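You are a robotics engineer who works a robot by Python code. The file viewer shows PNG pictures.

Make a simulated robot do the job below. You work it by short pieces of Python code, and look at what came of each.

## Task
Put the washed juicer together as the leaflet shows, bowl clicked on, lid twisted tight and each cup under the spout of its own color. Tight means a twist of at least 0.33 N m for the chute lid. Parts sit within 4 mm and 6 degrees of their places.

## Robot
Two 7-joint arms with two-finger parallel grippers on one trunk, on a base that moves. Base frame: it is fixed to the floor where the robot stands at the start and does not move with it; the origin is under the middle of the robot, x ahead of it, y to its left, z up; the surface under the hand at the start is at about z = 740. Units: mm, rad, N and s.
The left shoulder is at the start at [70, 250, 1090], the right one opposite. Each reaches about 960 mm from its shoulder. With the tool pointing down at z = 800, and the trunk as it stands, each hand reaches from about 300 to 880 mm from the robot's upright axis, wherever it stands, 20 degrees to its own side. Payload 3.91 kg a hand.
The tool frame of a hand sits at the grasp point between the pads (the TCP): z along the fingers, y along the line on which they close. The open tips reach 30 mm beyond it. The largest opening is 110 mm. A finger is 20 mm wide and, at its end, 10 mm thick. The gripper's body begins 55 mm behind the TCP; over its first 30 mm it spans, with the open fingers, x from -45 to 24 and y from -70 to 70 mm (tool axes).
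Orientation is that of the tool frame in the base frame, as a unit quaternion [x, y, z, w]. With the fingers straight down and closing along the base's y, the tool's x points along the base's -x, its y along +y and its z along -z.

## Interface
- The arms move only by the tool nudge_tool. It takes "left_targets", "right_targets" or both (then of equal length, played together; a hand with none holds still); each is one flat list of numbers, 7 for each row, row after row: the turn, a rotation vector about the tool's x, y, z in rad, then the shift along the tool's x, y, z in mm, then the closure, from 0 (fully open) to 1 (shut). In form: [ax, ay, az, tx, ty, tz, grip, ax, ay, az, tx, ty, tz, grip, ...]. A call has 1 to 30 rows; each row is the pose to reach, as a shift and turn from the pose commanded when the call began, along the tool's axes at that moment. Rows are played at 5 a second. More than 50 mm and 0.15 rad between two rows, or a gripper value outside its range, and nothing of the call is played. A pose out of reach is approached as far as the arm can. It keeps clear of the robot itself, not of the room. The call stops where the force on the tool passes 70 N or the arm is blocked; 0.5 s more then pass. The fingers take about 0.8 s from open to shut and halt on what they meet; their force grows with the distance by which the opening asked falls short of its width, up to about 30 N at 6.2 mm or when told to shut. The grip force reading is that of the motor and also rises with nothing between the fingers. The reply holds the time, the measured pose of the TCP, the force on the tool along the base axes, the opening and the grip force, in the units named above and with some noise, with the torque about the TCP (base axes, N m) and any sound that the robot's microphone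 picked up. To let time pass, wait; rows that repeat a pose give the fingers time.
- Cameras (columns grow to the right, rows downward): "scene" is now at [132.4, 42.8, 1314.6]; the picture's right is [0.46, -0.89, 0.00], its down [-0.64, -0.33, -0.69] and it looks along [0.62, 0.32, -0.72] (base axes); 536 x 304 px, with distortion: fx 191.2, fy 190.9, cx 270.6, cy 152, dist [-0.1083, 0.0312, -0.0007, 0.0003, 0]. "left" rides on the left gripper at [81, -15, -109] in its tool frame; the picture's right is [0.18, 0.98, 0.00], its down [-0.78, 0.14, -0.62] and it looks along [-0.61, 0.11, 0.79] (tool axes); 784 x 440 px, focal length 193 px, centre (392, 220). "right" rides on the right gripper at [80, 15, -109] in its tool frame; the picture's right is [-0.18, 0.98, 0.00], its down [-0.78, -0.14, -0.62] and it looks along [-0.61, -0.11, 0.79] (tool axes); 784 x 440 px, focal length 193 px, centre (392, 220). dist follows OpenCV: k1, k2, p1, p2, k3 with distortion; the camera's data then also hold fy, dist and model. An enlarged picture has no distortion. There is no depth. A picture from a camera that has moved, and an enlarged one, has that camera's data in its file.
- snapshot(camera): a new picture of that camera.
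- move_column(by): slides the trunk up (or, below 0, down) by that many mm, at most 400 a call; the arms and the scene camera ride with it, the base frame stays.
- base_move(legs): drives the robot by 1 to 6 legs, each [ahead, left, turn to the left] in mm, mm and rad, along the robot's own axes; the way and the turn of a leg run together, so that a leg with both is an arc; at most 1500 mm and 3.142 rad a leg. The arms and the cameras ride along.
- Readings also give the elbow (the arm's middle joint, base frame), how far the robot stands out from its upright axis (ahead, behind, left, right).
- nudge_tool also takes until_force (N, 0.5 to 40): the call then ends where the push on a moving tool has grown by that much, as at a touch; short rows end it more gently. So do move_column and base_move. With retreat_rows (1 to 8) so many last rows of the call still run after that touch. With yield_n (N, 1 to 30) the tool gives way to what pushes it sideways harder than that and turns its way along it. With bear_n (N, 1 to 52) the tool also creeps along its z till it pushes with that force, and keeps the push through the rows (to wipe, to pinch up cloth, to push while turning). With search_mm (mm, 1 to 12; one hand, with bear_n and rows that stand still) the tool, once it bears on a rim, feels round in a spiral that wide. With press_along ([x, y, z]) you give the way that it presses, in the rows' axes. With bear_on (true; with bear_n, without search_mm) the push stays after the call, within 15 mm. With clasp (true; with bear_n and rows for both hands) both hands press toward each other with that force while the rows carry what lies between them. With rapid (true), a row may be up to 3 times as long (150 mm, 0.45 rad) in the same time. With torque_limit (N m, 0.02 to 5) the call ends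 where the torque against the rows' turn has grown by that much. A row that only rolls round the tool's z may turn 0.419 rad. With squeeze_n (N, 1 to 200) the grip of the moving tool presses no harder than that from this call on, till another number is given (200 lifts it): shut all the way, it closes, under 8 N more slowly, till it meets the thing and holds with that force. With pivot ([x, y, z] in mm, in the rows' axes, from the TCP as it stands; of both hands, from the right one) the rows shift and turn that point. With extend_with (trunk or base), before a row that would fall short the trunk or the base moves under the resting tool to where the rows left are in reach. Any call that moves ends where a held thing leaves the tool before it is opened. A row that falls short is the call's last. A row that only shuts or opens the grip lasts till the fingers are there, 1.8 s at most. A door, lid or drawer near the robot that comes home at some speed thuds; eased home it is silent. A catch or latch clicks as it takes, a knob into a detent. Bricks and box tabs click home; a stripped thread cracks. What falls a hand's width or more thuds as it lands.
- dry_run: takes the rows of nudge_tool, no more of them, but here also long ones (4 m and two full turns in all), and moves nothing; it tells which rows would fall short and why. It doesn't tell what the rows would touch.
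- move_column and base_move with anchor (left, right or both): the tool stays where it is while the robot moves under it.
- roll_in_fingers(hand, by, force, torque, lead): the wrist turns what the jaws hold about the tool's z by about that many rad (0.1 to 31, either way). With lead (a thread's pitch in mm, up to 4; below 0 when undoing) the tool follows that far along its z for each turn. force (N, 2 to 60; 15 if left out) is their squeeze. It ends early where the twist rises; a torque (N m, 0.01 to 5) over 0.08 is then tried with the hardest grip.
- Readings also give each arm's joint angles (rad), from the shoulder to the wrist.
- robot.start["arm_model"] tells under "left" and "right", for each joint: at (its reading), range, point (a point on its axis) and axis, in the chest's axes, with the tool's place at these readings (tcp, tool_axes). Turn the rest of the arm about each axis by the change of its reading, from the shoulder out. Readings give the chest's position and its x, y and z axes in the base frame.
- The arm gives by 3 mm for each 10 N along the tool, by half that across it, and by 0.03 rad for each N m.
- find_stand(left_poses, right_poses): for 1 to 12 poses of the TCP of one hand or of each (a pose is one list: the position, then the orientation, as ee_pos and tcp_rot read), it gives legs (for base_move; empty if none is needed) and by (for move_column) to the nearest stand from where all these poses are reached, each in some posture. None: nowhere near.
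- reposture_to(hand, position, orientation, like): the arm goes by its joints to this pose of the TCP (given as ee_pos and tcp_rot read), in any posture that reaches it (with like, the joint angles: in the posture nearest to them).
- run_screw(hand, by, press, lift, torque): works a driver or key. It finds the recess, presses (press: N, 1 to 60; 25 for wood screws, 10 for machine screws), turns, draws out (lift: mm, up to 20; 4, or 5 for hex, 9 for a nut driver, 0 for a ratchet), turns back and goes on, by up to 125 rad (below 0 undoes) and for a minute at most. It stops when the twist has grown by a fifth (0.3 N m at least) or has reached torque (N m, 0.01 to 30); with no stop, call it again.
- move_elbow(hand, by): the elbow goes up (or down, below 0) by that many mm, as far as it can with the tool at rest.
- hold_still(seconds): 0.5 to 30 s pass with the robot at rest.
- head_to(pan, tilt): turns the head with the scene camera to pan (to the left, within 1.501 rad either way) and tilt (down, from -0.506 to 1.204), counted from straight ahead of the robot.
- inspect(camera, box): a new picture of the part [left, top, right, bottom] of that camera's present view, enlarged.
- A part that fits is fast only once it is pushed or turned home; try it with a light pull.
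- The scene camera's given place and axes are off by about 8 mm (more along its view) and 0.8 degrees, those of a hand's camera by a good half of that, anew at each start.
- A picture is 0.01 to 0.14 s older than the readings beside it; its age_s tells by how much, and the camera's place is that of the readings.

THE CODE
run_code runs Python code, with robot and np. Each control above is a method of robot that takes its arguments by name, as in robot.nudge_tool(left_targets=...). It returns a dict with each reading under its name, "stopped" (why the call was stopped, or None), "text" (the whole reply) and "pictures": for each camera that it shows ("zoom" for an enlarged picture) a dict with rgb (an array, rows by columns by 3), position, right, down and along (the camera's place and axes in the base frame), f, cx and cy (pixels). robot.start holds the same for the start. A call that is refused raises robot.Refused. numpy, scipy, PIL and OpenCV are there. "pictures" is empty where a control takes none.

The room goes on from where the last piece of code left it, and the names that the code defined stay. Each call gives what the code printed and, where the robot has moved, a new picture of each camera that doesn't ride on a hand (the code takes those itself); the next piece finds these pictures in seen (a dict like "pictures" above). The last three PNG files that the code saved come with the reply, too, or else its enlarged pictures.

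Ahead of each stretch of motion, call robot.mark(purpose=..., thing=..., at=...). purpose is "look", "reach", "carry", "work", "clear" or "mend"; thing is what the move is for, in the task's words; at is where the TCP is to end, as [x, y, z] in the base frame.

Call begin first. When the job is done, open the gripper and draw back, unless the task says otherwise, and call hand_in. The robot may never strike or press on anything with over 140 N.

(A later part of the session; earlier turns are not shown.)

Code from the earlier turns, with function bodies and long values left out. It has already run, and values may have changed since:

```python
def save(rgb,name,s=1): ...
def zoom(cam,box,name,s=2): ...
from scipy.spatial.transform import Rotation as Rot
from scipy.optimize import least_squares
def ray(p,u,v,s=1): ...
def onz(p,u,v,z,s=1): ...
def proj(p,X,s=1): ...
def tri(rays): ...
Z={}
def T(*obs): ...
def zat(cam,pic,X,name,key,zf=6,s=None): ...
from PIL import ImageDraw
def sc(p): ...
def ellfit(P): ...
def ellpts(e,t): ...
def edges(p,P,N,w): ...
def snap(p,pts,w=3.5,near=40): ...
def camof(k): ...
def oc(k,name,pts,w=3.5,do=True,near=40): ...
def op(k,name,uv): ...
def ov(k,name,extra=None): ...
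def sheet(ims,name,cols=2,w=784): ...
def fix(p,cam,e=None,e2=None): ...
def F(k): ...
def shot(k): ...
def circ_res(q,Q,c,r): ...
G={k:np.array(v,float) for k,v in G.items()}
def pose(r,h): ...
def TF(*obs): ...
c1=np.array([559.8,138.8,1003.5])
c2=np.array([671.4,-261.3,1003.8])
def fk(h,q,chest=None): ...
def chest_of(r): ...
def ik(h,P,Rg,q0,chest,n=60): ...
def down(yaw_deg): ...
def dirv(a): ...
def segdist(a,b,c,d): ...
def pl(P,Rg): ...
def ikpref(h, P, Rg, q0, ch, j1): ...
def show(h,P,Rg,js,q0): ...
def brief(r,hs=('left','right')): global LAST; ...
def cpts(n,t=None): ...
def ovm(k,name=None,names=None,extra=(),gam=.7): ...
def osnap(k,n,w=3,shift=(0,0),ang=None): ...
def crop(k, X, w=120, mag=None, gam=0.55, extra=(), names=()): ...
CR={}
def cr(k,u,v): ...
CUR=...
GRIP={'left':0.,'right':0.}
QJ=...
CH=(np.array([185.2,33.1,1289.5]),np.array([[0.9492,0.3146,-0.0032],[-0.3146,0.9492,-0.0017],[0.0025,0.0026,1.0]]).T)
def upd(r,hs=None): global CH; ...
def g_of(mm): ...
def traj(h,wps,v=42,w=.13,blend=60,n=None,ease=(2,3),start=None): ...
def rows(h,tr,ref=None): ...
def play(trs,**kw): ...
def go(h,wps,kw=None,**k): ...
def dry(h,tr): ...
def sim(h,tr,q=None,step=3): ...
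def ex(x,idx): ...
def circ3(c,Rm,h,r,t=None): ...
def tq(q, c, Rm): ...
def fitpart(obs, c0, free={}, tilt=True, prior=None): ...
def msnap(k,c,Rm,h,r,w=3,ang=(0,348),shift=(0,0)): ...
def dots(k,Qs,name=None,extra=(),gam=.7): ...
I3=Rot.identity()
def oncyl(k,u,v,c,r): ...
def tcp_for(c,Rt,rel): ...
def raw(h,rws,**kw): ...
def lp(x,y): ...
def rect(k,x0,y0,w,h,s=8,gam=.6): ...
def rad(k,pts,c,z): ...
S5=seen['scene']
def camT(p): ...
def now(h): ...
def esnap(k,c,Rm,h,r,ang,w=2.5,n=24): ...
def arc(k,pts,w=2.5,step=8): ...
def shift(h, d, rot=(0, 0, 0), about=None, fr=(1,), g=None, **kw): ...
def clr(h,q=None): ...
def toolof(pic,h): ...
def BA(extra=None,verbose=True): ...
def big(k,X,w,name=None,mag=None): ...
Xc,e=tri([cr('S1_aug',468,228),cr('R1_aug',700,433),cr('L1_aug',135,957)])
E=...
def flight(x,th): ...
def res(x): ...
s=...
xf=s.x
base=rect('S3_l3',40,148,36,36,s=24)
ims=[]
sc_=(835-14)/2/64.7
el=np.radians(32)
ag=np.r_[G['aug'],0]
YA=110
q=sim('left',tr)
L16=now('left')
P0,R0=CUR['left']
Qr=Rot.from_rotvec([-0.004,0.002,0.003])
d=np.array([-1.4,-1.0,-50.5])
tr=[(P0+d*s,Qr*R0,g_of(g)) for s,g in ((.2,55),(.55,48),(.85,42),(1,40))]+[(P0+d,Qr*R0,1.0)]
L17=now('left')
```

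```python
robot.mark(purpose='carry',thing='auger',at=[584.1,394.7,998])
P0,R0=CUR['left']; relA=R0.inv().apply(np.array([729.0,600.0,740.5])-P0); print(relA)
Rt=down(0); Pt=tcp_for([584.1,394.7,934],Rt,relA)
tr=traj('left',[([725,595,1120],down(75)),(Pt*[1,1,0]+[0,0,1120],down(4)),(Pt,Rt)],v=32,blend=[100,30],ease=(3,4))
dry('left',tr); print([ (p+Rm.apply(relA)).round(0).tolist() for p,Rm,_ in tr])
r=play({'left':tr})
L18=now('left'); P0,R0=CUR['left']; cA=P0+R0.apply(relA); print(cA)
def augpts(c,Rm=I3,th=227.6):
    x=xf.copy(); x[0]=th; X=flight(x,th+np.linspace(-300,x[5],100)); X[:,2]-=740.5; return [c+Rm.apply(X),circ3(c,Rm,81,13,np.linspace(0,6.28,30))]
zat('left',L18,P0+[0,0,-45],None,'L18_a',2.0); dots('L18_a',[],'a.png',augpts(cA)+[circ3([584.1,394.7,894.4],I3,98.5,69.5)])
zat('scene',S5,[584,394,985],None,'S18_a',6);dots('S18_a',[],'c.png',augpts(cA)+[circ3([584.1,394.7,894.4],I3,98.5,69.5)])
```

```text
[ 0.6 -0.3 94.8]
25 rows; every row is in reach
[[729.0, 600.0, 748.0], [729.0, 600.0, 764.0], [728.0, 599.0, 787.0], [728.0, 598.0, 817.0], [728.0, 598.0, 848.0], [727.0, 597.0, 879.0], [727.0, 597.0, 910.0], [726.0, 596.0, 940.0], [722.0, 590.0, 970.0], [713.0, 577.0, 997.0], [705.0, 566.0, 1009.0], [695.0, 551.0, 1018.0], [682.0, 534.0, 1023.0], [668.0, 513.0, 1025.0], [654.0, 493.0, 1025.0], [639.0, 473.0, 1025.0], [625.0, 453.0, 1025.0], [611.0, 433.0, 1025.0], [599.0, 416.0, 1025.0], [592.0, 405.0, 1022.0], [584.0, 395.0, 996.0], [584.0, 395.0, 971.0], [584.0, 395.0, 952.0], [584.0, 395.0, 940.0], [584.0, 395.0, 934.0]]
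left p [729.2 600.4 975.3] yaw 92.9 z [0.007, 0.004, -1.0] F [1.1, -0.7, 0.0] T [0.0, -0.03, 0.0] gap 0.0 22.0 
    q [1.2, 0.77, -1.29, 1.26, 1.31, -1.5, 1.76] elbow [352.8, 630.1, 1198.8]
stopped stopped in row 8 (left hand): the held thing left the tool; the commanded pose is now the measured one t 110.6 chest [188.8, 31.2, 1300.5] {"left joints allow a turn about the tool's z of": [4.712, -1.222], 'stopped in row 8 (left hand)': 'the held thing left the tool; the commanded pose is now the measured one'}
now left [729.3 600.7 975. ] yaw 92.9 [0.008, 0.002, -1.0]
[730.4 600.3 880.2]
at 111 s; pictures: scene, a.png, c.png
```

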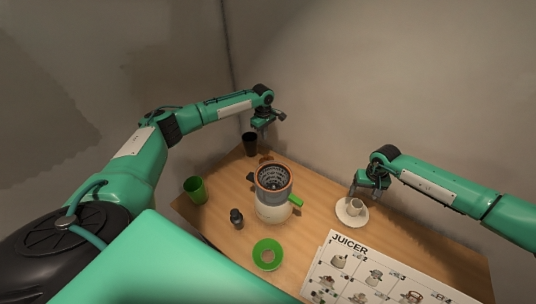

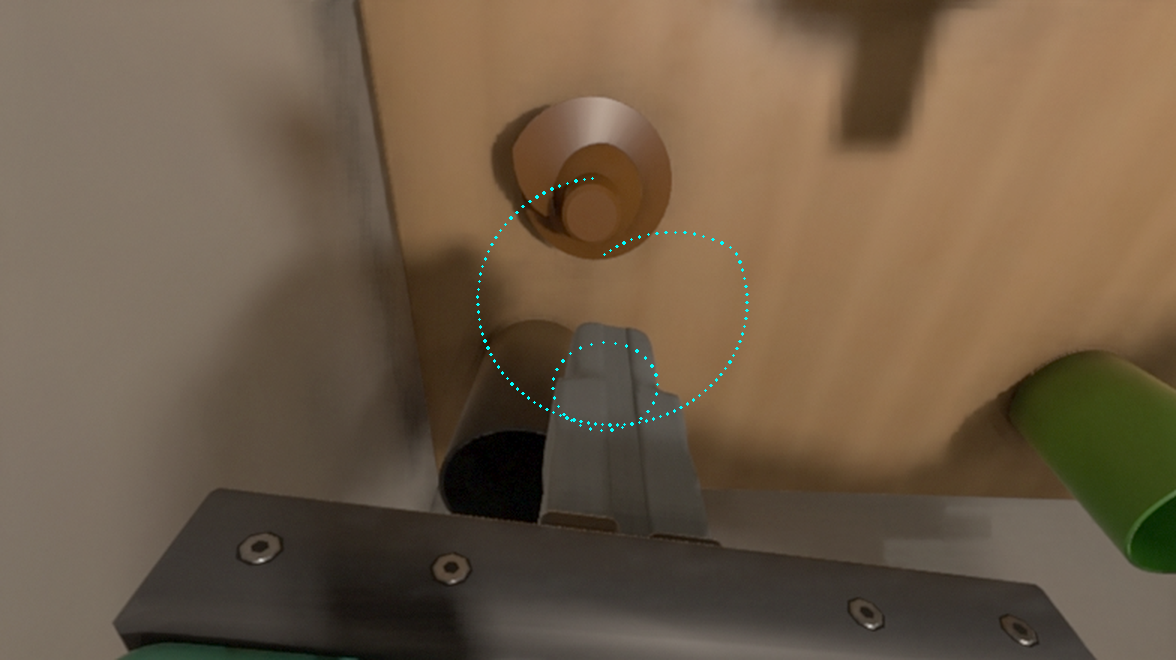

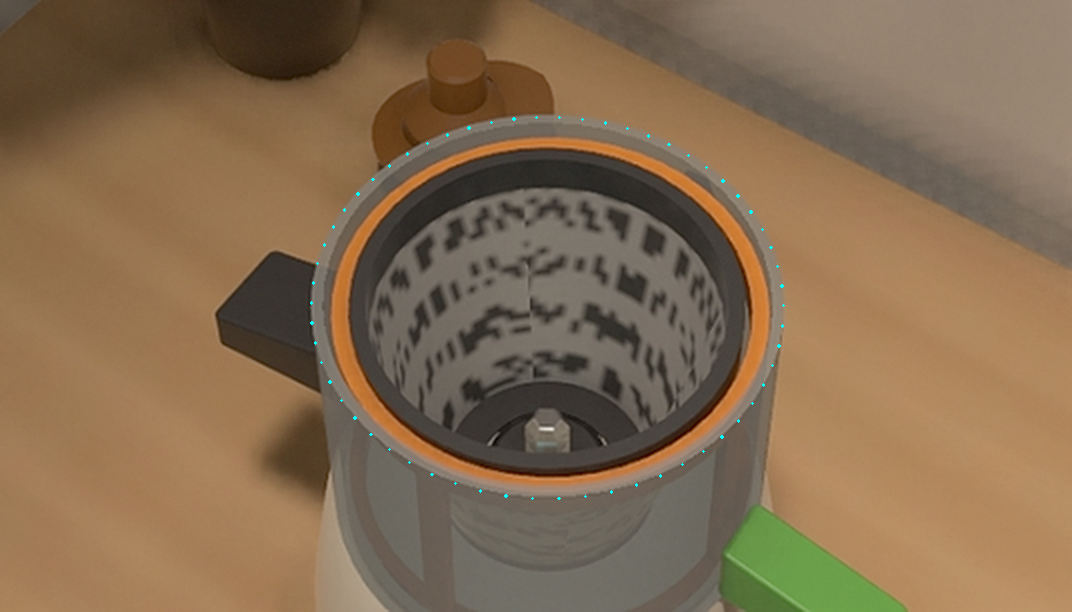

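```python
print(r['text'])
zat('left',L18,[730,601,800],None,'L18_z',6); dots('L18_z',[],'a.png',[cpts('aug.top')[::3],flight(xf,xf[0]+np.linspace(-300,xf[5],100))+ag])
zat('scene',S5,[730,601,800],None,'S18_z',6); dots('S18_z',[],'b.png',[cpts('aug.top')[::3],flight(xf,xf[0]+np.linspace(-300,xf[5],100))+ag])
im,m=crop('L3',[730,601,800],150,7,gam=.6,extra=[circ3([730.1,601,0],I3,z,13,np.linspace(0,6.28,30)) for z in (821.7,811,801)]); im.save('c.png')
```

```text
clock: 110.6
left_ee_pos: [729.2, 600.4, 975.3]
left_tcp_rot: [0.725, -0.689, 0.001, -0.004]
left_wrist_force: [1.1, -0.7, 0.0]
left_ft_torque: [0.0, -0.03, 0.0]
left_finger_gap: 0.0
left_finger_force: 22.0
left_joint angles: [1.201, 0.773, -1.286, 1.265, 1.307, -1.501, 1.763]
left_elbow: [352.8, 630.1, 1198.8]
right_ee_pos: [816.1, 136.3, 915.5]
right_tcp_rot: [-0.301, 0.954, 0.0, -0.001]
right_wrist_force: [0.9, 0.6, 0.2]
right_ft_torque: [0.0, 0.03, 0.01]
right_finger_gap: 80.6
right_finger_force: 0.1
right_joint angles: [1.318, 0.422, -1.689, 1.419, -1.773, 1.319, -2.396]
right_elbow: [713.2, -209.8, 1203.9]
left joints allow a turn about the tool's z of: [4.712, -1.222]
trunk travel left (down, up): [-735.0, 205.0]
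robot x, y, heading: [182.6, 28.3, 0.322]
stands out: [758.0, 290.0, 595.0, 471.0]
chest position: [188.8, 31.2, 1300.5]
chest axes: [[0.9492, 0.3146, -0.0052], [-0.3147, 0.9492, -0.001], [0.0047, 0.0026, 1.0]]
head pan, tilt: [0.478, 0.799]
stopped in row 8 (left hand): the held thing left the tool; the commanded pose is now the measured one
at 111 s; pictures: a.png, b.png, c.png
```

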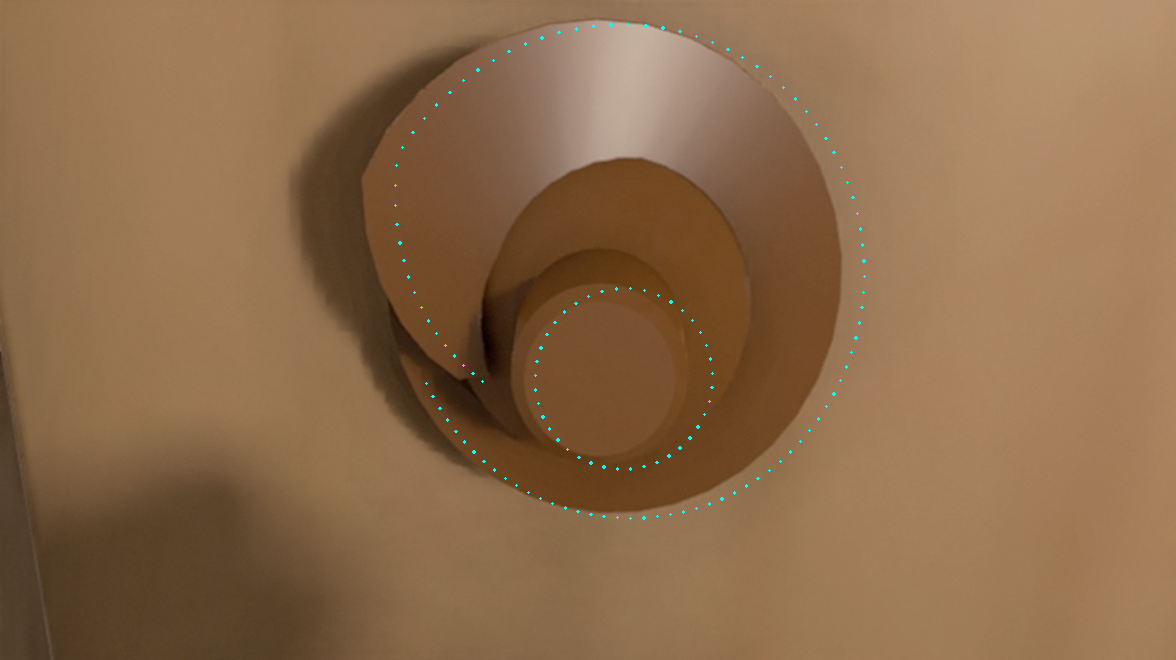

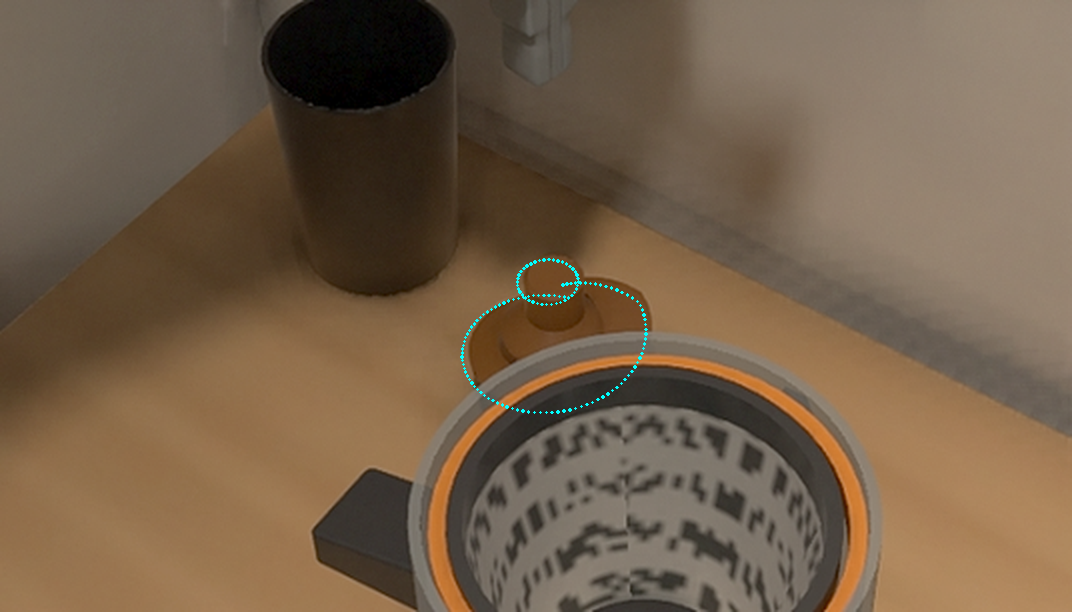

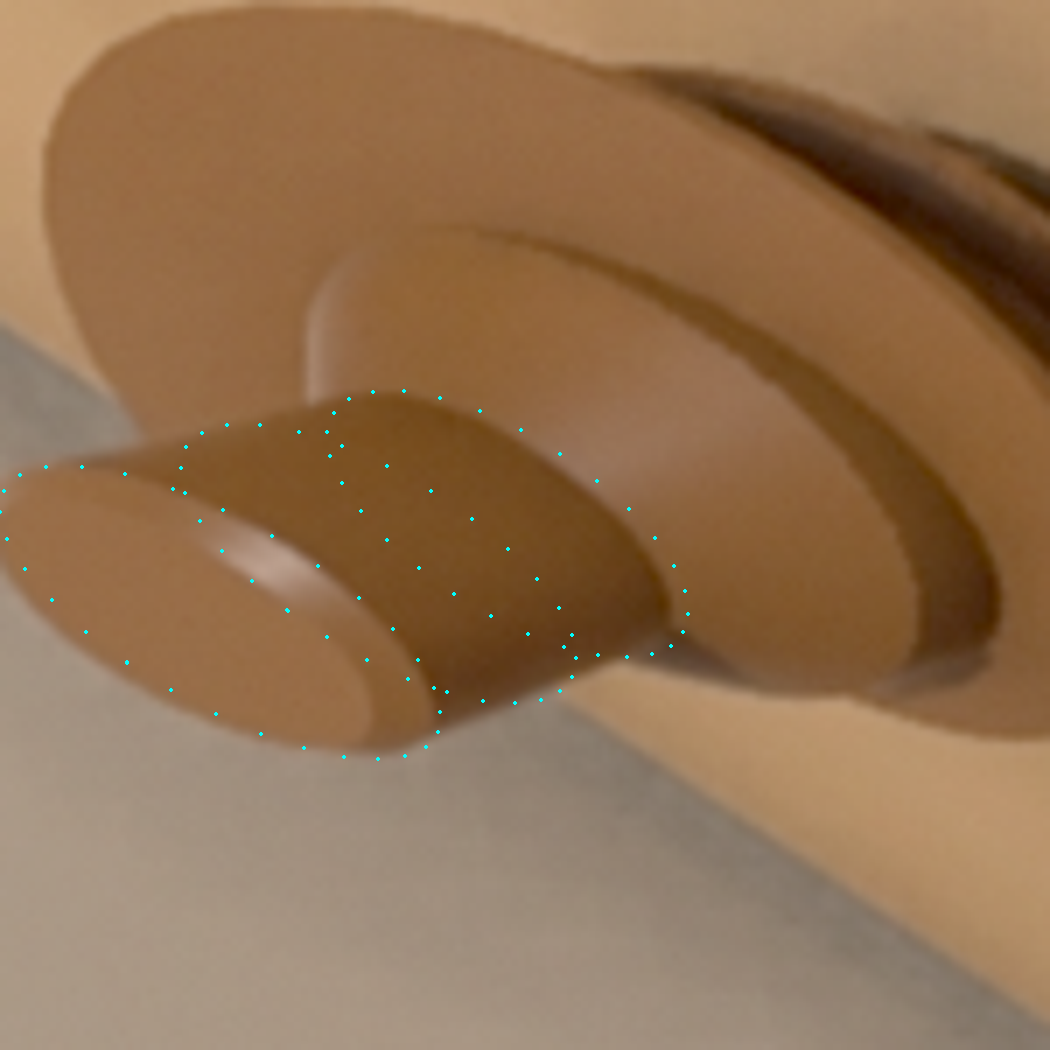

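```python
Qa=snap(Z['L18_z'],[(525,378),(545,325),(600,301),(655,325),(676,378),(655,433),(600,456),(547,433)],2.5)
q=fix(Z['L18_z'],'left'); s=least_squares(lambda x:circ_res(q,Qa,np.r_[x[:2],821.7],x[2]),[733,600,11]); print(s.x)
na=s.x[:2]; d=onz(q,362,180,790.8,1.5)[:2]-na; thA=np.degrees(np.arctan2(d[1],d[0])); print(thA,np.hypot(*d))
print(tri([ray(F('L18_z'),600,378,1.5),ray(F('S18_z'),552,279,2)]))
ag=np.r_[na,0]; YA=112
robot.mark(purpose='mend',thing='auger',at=[float(na[0]),float(na[1]),832])
GRIP['left']=g_of(50)
r=go('left',[(ag+[0,0,864],down(YA),g_of(50))],v=28,ease=(2,3))
L19=now('left'); zat('left',L19,[733,600,800],None,'L19_a',4); dots('L19_a',[],'b.png',augpts(ag+[0,0,740.5],I3,thA))
```

```text
[733.5 601.8  11. ]
-16.966186261511574 41.97721628053804
(array([733.4, 601.8, 820.4]), [0.1, 0.1])
left p [733.  599.9 865.8] yaw 111.5 z [-0.002, 0.001, -1.0] F [-0.3, 0.1, -0.4] T [-0.02, -0.01, 0.04] gap 49.9 0.0 
    q [1.08, 0.68, -1.31, 1.08, 1.26, -1.34, 2.01] elbow [366.1, 601.6, 1151.8]
stopped None t 112.5 chest [187.2, 33.8, 1297.8] {"left joints allow a turn about the tool's z of": [4.887, -1.047]}
now left [732.8 600.9 865.2] yaw 111.7 [-0.0, 0.0, -1.0]
at 113 s; pictures: scene, b.png
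```

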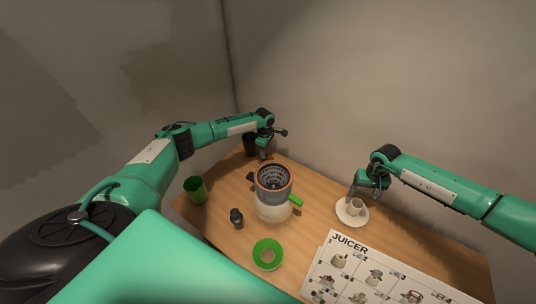

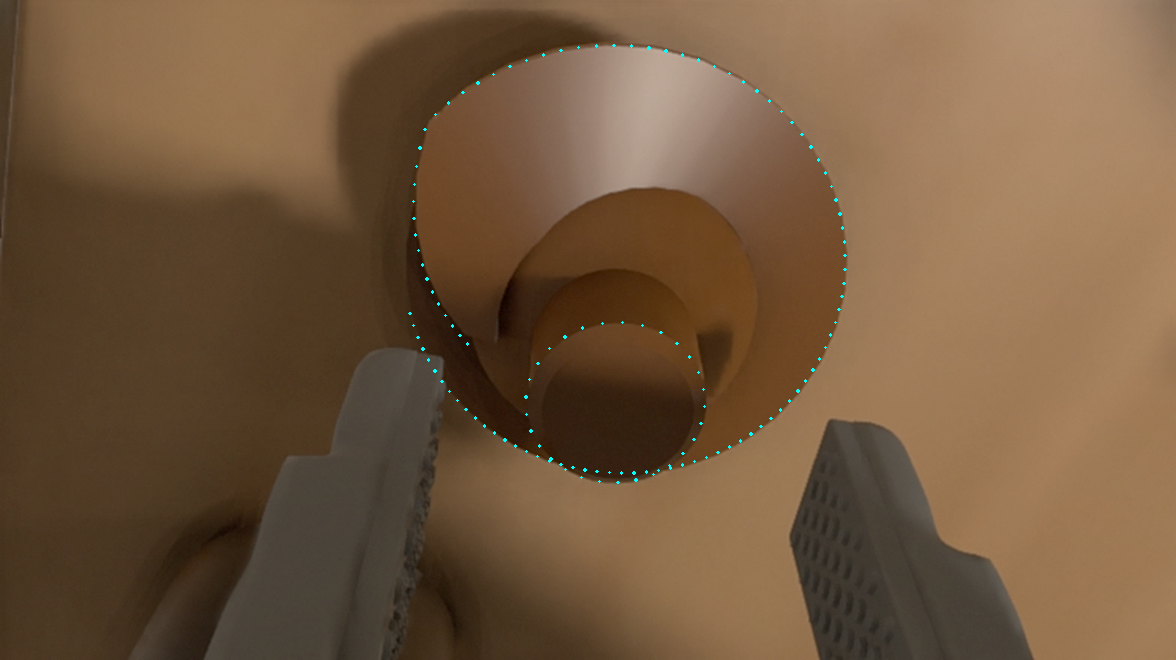

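```python
P0,R0=CUR['left']; d=np.array([0.6,1.0,-33.2])
tr=[(P0+d*s,R0,g_of(g)) for s,g in ((.25,46),(.6,42),(.9,38),(1,36))]+[(P0+d,R0,1.0)]
r=play({'left':tr})
L20=now('left'); box=[326,150,482,238]; box=[300,150,496,260]
Z['L20_a']=robot.inspect(camera='left',box=box)['pictures']['zoom']; dots('L20_a',[],'a.png',augpts(ag+[0,0,740.5],I3,thA))
PA0=CUR['left']
r=shift('left',[0,0,14],fr=(.15,.4,.7,.9,1,1,1))
L21=now('left'); Z['L21_a']=robot.inspect(camera='left',box=box)['pictures']['zoom']; dots('L21_a',[],'b.png')
```

```text
left p [732.  602.1 832.3] yaw 112.2 z [0.0, 0.0, -1.0] F [-0.2, -0.3, -0.6] T [-0.03, 0.02, -0.02] gap 24.5 30.2 
    q [1.03, 0.64, -1.3, 1.0, 1.24, -1.29, 1.99] elbow [373.9, 588.3, 1138.0]
stopped None t 114.1 chest [187.2, 33.8, 1297.8] {"left joints allow a turn about the tool's z of": [4.887, -1.047]}
now left [731.2 602.1 831.8] yaw 112.1 [0.001, 0.0, -1.0]
left p [732.7 601.1 846.4] yaw 112.2 z [0.0, 0.0, -1.0] F [-0.5, 0.9, -1.8] T [-0.03, 0.0, -0.01] gap 24.5 29.9 
    q [1.05, 0.65, -1.31, 1.03, 1.25, -1.3, 2.0] elbow [375.3, 596.2, 1144.0]
stopped None t 115.6 chest [187.1, 31.0, 1301.1] {'left_mean force': [-0.16, 0.39, -1.68], 'right_mean force': [0.16, -0.15, -0.13], "left joints allow a turn about the tool's z of": [4.887, -1.047]}
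now left [734.5 603.8 844.5] yaw 112.1 [0.0, 0.001, -1.0]
at 116 s; pictures: scene, a.png, b.png
```

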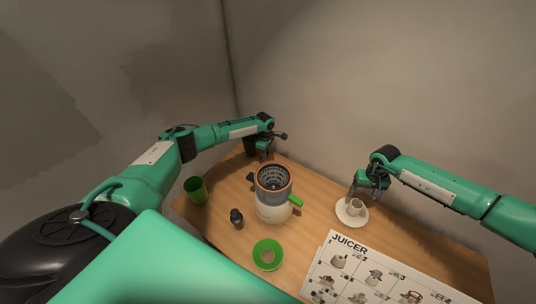

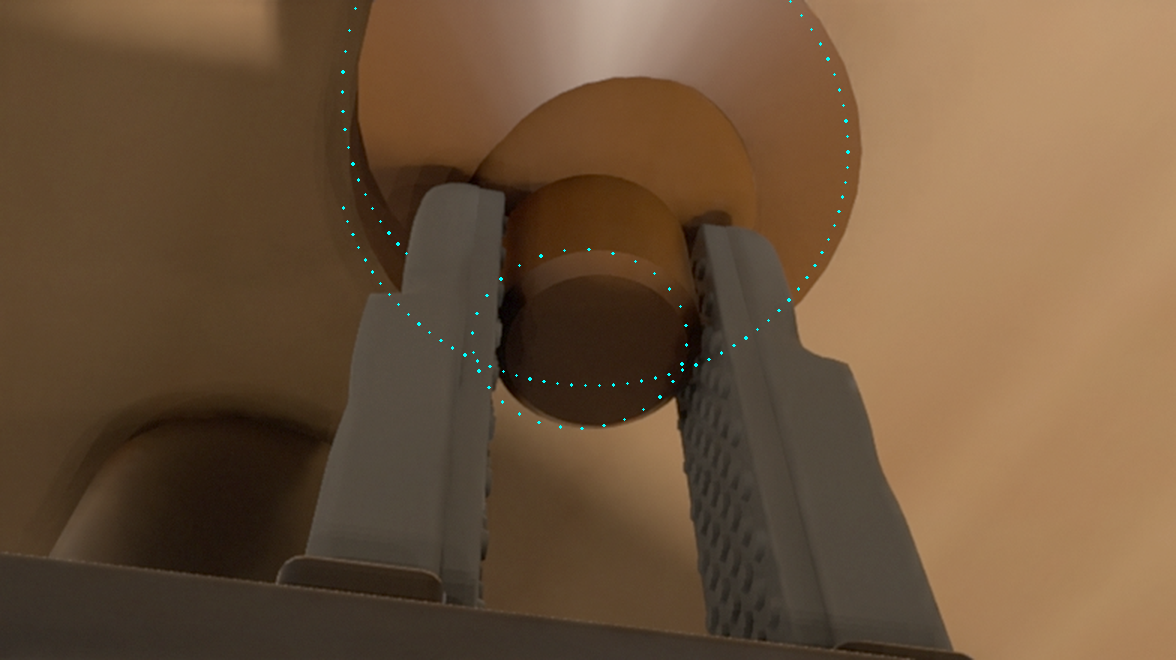

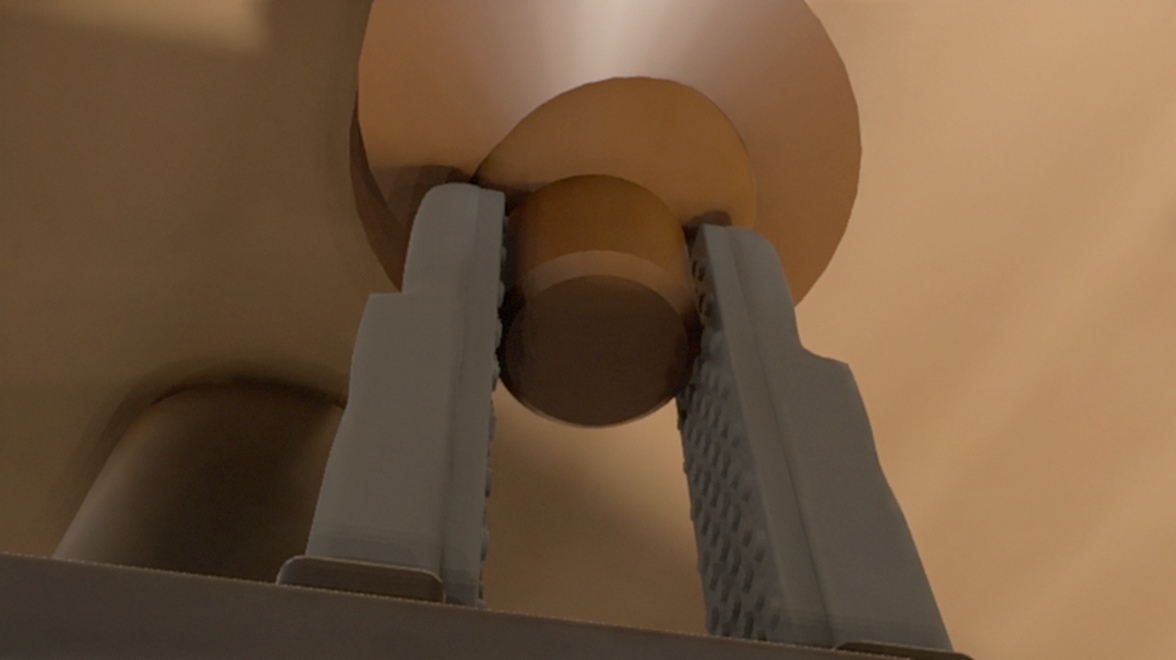

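```python
robot.mark(purpose='carry',thing='auger',at=[584.1,394.7,995])
relA=PA0[1].inv().apply(np.array([732.1,601.0,740.5])-PA0[0]); print(relA)
CUR['left']=pose(r,'left')
Rt=down(-2.9); Pt=tcp_for([584.1,394.7,934],Rt,relA)
tr=traj('left',[([728,597,1115],down(85)),(Pt*[1,1,0]+[0,0,1115],down(2)),(Pt,Rt)],v=27,w=.12,blend=[90,30],ease=(4,4))
dry('left',tr)
r=play({'left':tr})
L22=now('left'); P0,R0=CUR['left']; cA=P0+R0.apply(relA); print(cA)
Z['L22_z']=robot.inspect(camera='left',box=box)['pictures']['zoom']; dots('L22_z',[],'b.png')
zat('left',L22,P0+[0,0,-45],None,'L22_a',2.0); dots('L22_a',[],'a.png',augpts(cA)+[circ3([584.1,394.7,894.4],I3,98.5,69.5)])
zat('scene',S5,[584,394,985],None,'S22_a',6);dots('S22_a',[],'c.png',augpts(cA)+[circ3([584.1,394.7,894.4],I3,98.5,69.5)])
```

```text
[ 1.3 -0.4 91.3]
29 rows; every row is in reach
left p [ 583.5  395.1 1024. ] yaw -3.2 z [-0.002, 0.002, -1.0] F [-0.1, 0.5, -2.1] T [0.05, -0.04, -0.05] gap 24.5 30.1 
    q [1.21, 0.89, -1.37, 2.06, 1.33, -1.61, 0.77] elbow [314.7, 649.8, 1206.3]
stopped None t 121.9 chest [186.4, 32.1, 1298.7] {"left joints allow a turn about the tool's z of": [3.665, -2.269]}
now left [ 583.7  396.8 1023.5] yaw -3.1 [-0.001, 0.001, -1.0]
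[582.3 396.6 932.3]
at 122 s; pictures: scene, b.png, a.png, c.png
```

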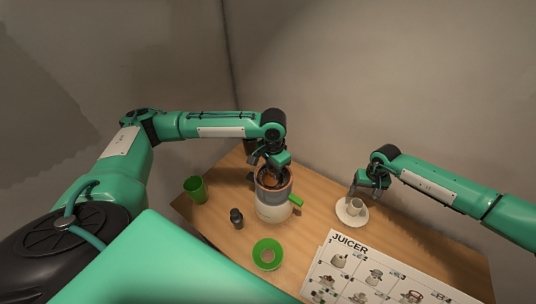

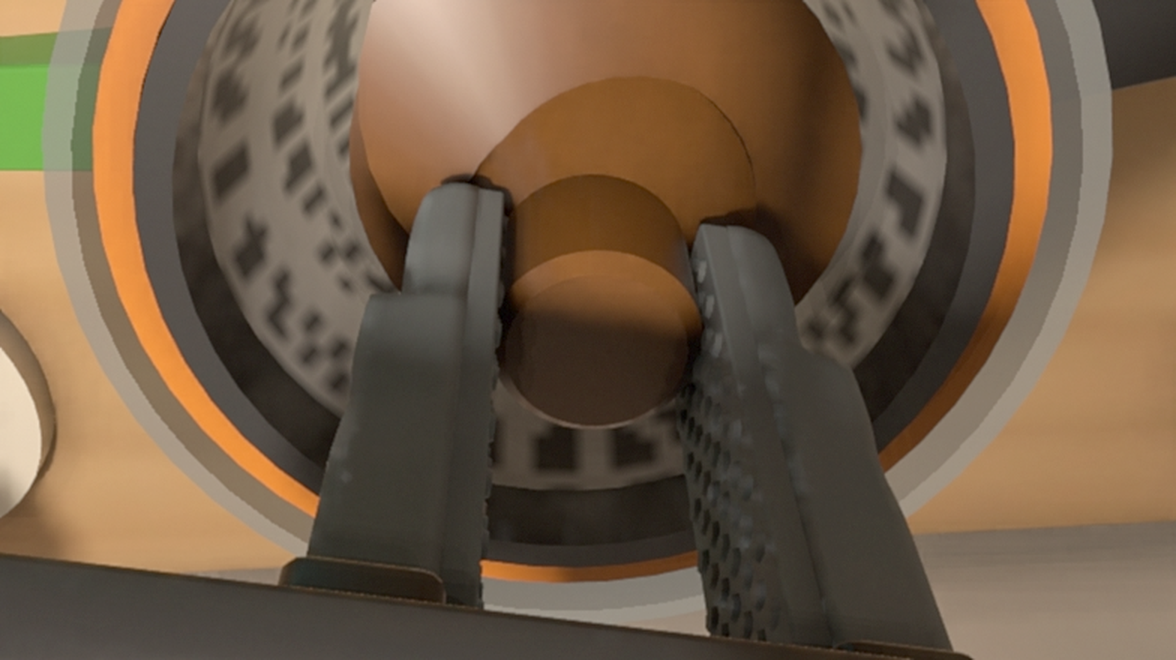

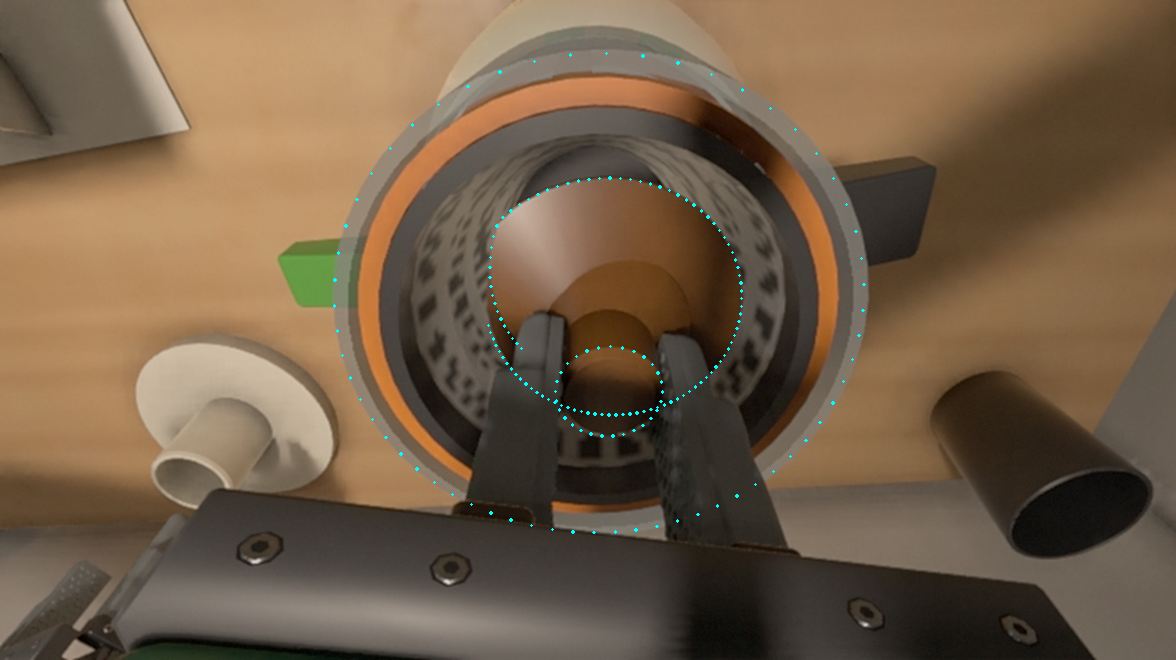

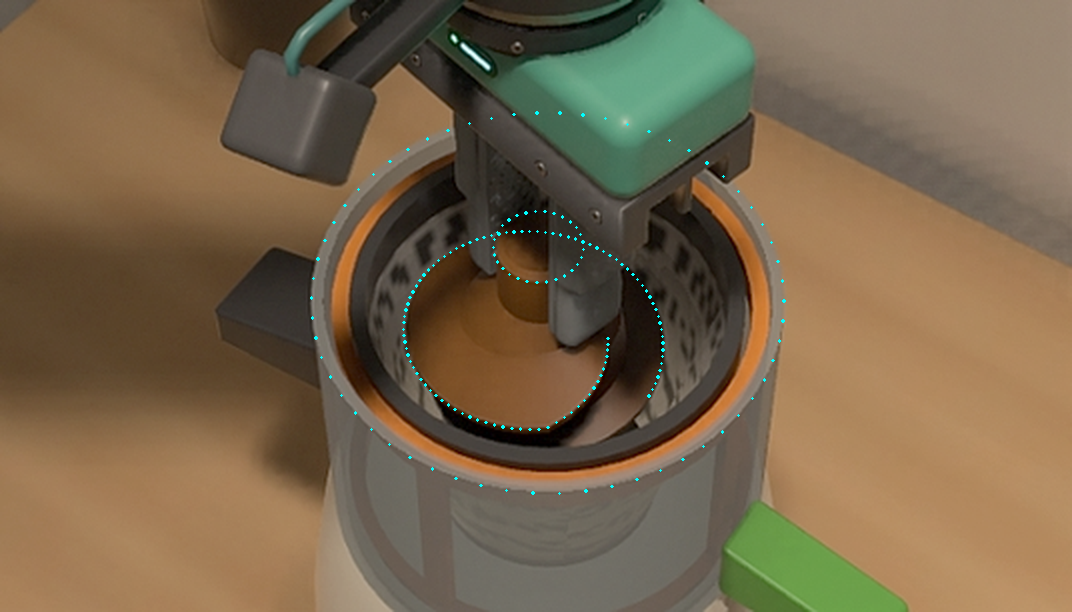

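```python
P0,R0=CUR['left']
tr=[(P0+[0.9,-1.1,-z],R0,1.0) for z in (1.5,4,7,11,16,21,26,29,32,35)]
r=play({'left':tr},until_force=4)
L23=now('left'); P0,R0=CUR['left']; cA=P0+R0.apply(relA); print(cA)
zat('left',L23,P0+[0,0,-45],None,'L23_a',1.8); dots('L23_a',[],'a.png',augpts(cA)+[circ3([584.1,394.7,894.4],I3,98.5,69.5)])
zat('scene',S5,[584,394,985],None,'S23_a',6);dots('S23_a',[],'c.png',augpts(cA)+[circ3([584.1,394.7,894.4],I3,98.5,69.5)])
```

```text
left p [584.7 394.8 997.7] yaw -3.1 z [-0.002, 0.0, -1.0] F [-0.6, 0.1, -0.5] T [-0.02, -0.03, -0.02] gap 24.5 30.0 
    q [1.17, 0.88, -1.39, 2.04, 1.28, -1.57, 0.76] elbow [314.9, 647.5, 1197.1]
stopped stopped in row 9 (left hand): the force on the tool changed by as much as was asked; the commanded pose now lies on the row's line, as far along as the tool got t 124.2 chest [186.2, 31.9, 1298.7] {"left joints allow a turn about the tool's z of": [3.665, -2.269], 'stopped in row 9 (left hand)': "the force on the tool changed by as much as was asked; the commanded pose now lies on the row's line, as far along as the tool got"}
now left [585.5 394.7 998.1] yaw -3.0 [-0.003, -0.0, -1.0]
[583.9 394.4 906.8]
at 124 s; pictures: scene, a.png, c.png
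```

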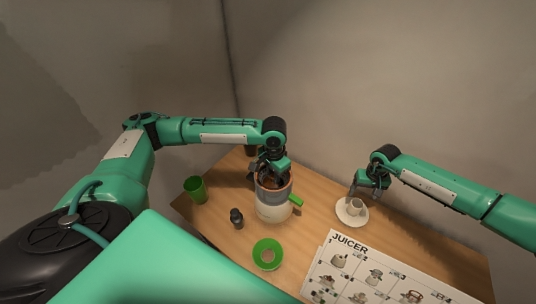

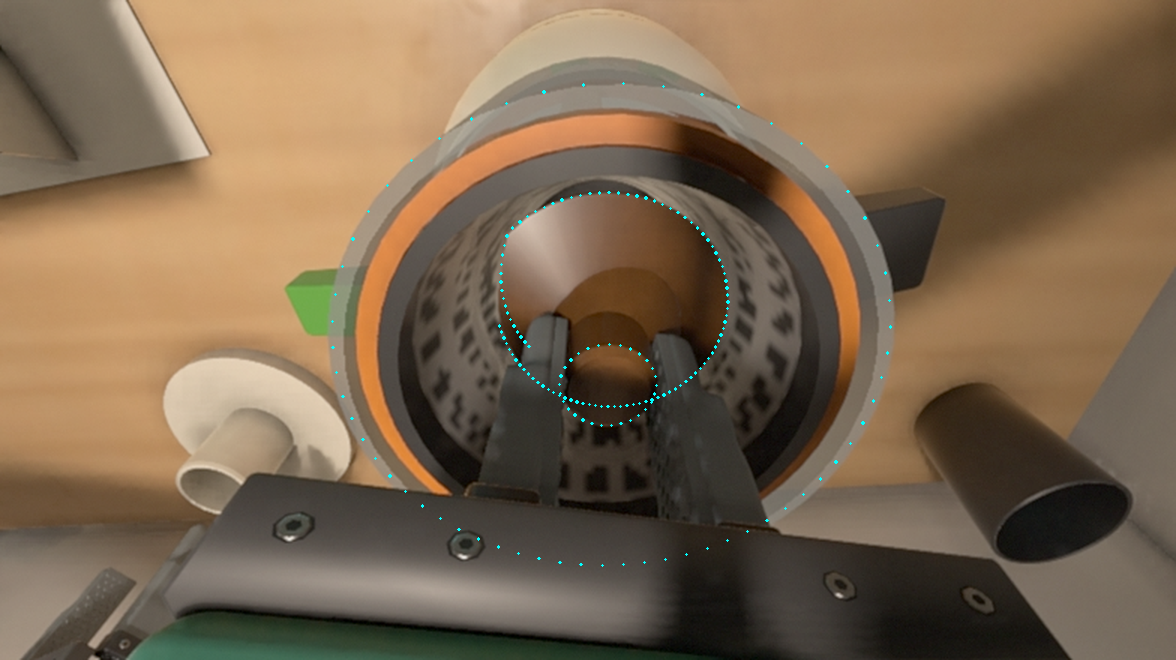

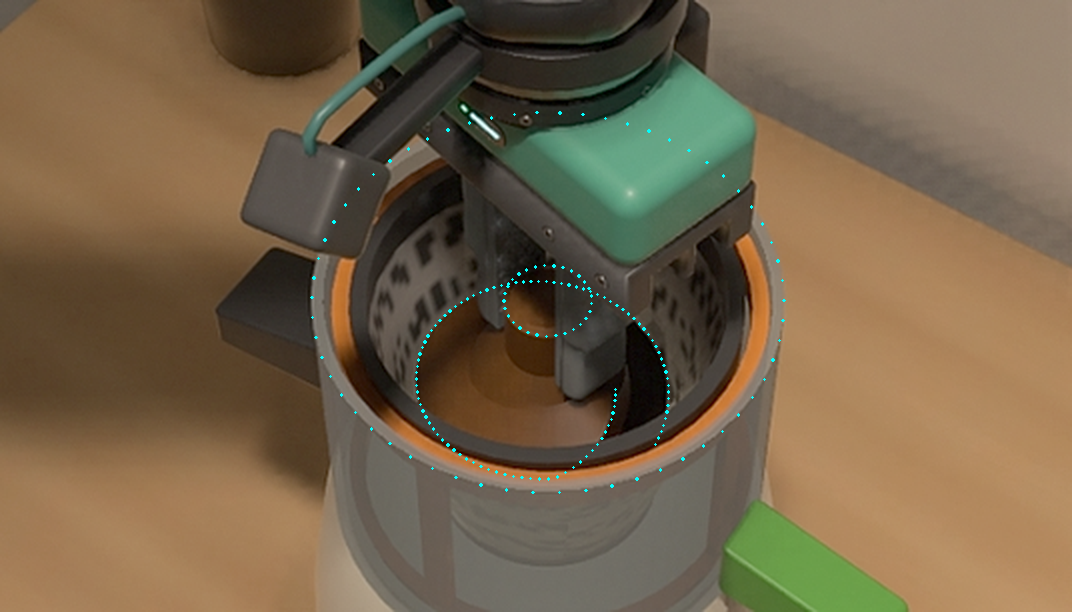

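```python
Qb1=snap(Z['L15_t'],[(486,290),(505,220),(560,168),(625,155),(690,172),(740,225),(757,290),(735,360),(685,408),(620,424),(550,402),(503,355)],3)
Qb2=snap(Z['L_top'],[(503,385),(520,348),(575,327),(635,345),(660,385),(648,422),(615,441),(520,420)],3)
Qb3=snap(Z['R_top'],[(656,285),(680,237),(730,193),(790,172),(815,180),(815,215),(700,303),(665,305)],3)
sheet([dots('L15_t',[Qb1]),dots('L_top',[Qb2]),dots('R_top',[Qb3])],'a.png')
fitpart([('L15_t',Qb1,0,'r'),('L_top',Qb2,0,'r'),('R_top',Qb3,0,'r')],[584,394.7,905],{'r':17},tilt=False)
```

```text
c [583.6 394.  904.8] +- [0.  0.  0.1] tilt mrad [-0.  0.] +- [0. 0.] {'r': (np.float64(17.1), np.float64(0.0))} [0.8, 2.3, 1.1]
at 124 s; pictures: a.png
```

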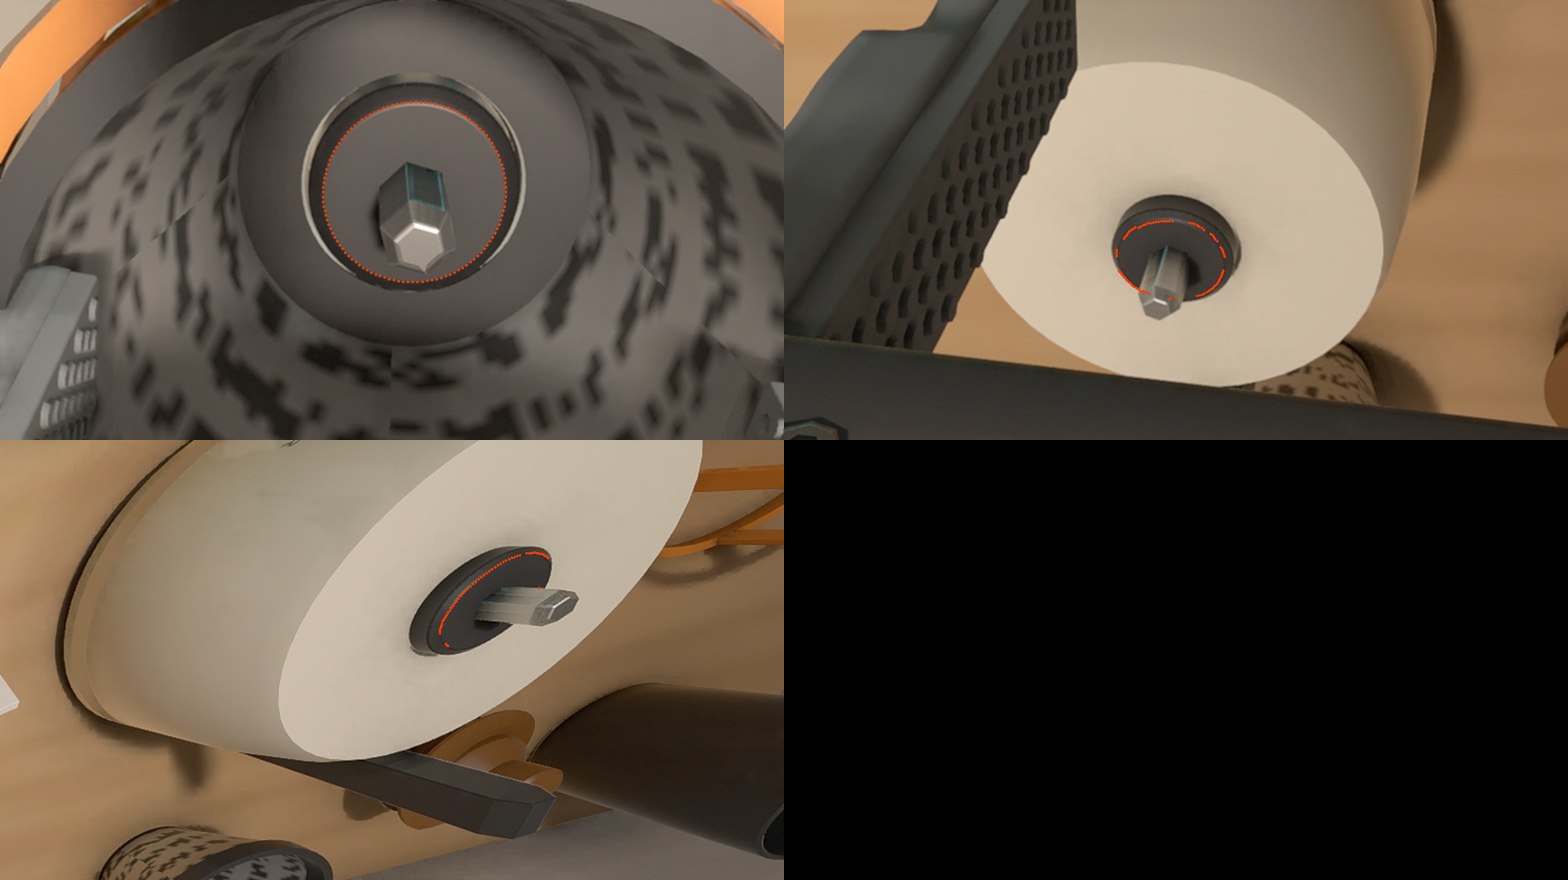

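```python
robot.mark(purpose='work',thing='auger',at=[584.7,394.8,997])
r=raw('left',[[0,0,0,0,0,z,1] for z in (1.5,3,3,3)])
```

```text
left p [584.4 394.8 997.6] yaw -3.2 z [0.002, -0.0, -1.0] F [0.4, -1.8, 4.6] T [-0.05, -0.02, 0.0] gap 24.5 30.0 
    q [1.17, 0.88, -1.39, 2.04, 1.28, -1.57, 0.76] elbow [313.0, 648.9, 1191.7]
stopped None t 125.1 chest [187.3, 31.1, 1297.4] {'left_mean force': [0.89, -1.35, 4.46], 'right_mean force': [-0.15, 0.09, -0.21], "left joints allow a turn about the tool's z of": [3.665, -2.269]}
at 125 s; pictures: scene
```

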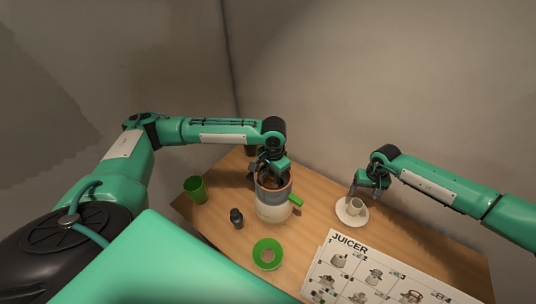

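```python
PL,RL=CUR['left']; PR,RR_=CUR['right']; print(PR)
robot.mark(purpose='clear',thing='auger',at=[450,570,1030])
trL=[(PL+[0,0,2],RL,g_of(44))]; GRIP['left']=g_of(44)
trL+=traj('left',[(PL+[0,0,70],None,g_of(44)),([450,570,1030],down(45),g_of(60))],v=30,blend=30,start=(PL+[0,0,2],RL))
r=play({'left':trL})
R9=now('right'); zat('right',R9,[816,134,790],None,'R9_lid',2.6)
q=fix(Z['R9_lid'],'right'); Qd=msnap('R9_lid',[816.3,134.2,0],I3,755.4,74.1,4); s=least_squares(lambda x:circ_res(q,Qd,np.r_[x,755.4],74.1),[816,134]); print(s.x,np.abs(s.fun).mean(),CUR['right'][0],pose(r,'right')[0])
zat('scene',S5,[584,394,975],None,'S24_a',6);dots('S24_a',[],'c.png',augpts(np.array([584.1,394.7,905.5])))
```

```text
[815.9 135.5 916.5]
left p [ 450.8  570.3 1026.7] yaw 44.9 z [-0.005, -0.004, -1.0] F [-0.5, 0.4, -0.2] T [0.02, 0.04, -0.01] gap 58.9 0.1 
    q [1.05, 1.46, -1.25, 2.15, 1.42, -1.44, 1.15] elbow [99.8, 680.5, 1273.4]
stopped None t 129.1 chest [185.5, 31.3, 1299.5] {"left joints allow a turn about the tool's z of": [4.014, -1.745]}
now right [815.2 134.6 918.2] yaw 35.1 [-0.002, -0.005, -1.0]
[816.4 133. ] 0.3600605328684947 [815.2 134.6 918.2] [814.8 137.  916. ]
at 129 s; pictures: scene, c.png
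```

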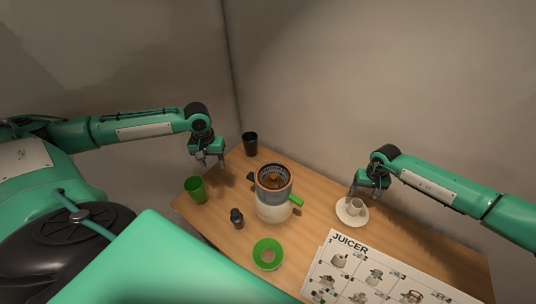

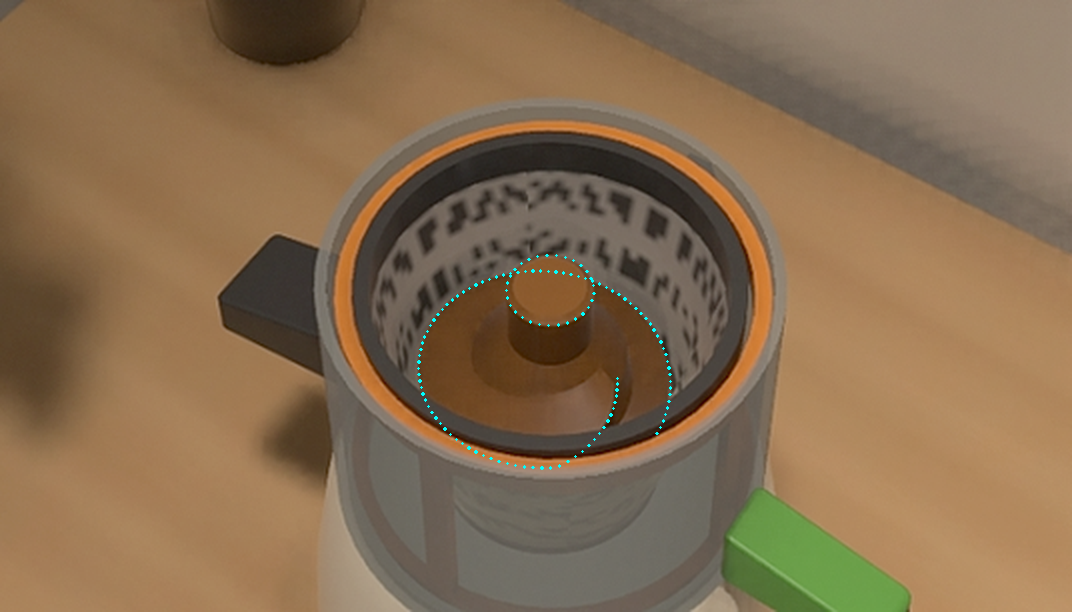

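```python
robot.mark(purpose='reach',thing='chute lid',at=[816.3,134.2,803])
P0,R0=CUR['right']
tr=traj('right',[(P0+[1.2,-1.6,-114],down(35),g_of(68))],v=28,ease=(2,3))
tr+=[(tr[-1][0],tr[-1][1],1.0)]
r=play({'right':tr}); print('leaf',segdist(*fk('right',QJ['right'],CH)[2][[3,5]],c1,c2))
R10=now('right'); zat('right',R10,[816,134,780],None,'R10_lid',1.8); ovm('R10_lid','a.png',['lid.disc','lid.top'])
```

```text
right p [815.8 134.  803.4] yaw 35.0 z [-0.001, 0.002, -1.0] F [-0.4, 0.2, 0.4] T [0.01, -0.04, 0.0] gap 52.8 30.0 
    q [1.17, 0.35, -1.74, 1.22, -1.85, 1.16, -2.47] elbow [697.3, -186.9, 1145.5]
stopped None t 131.7 chest [185.3, 31.3, 1299.5] {"right joints allow a turn about the tool's z of": [5.934, -0.524]}
leaf 140.99357638536392
now right [816.3 134.  803.3] yaw 35.0 [0.0, -0.001, -1.0]
at 132 s; pictures: scene, a.png
```

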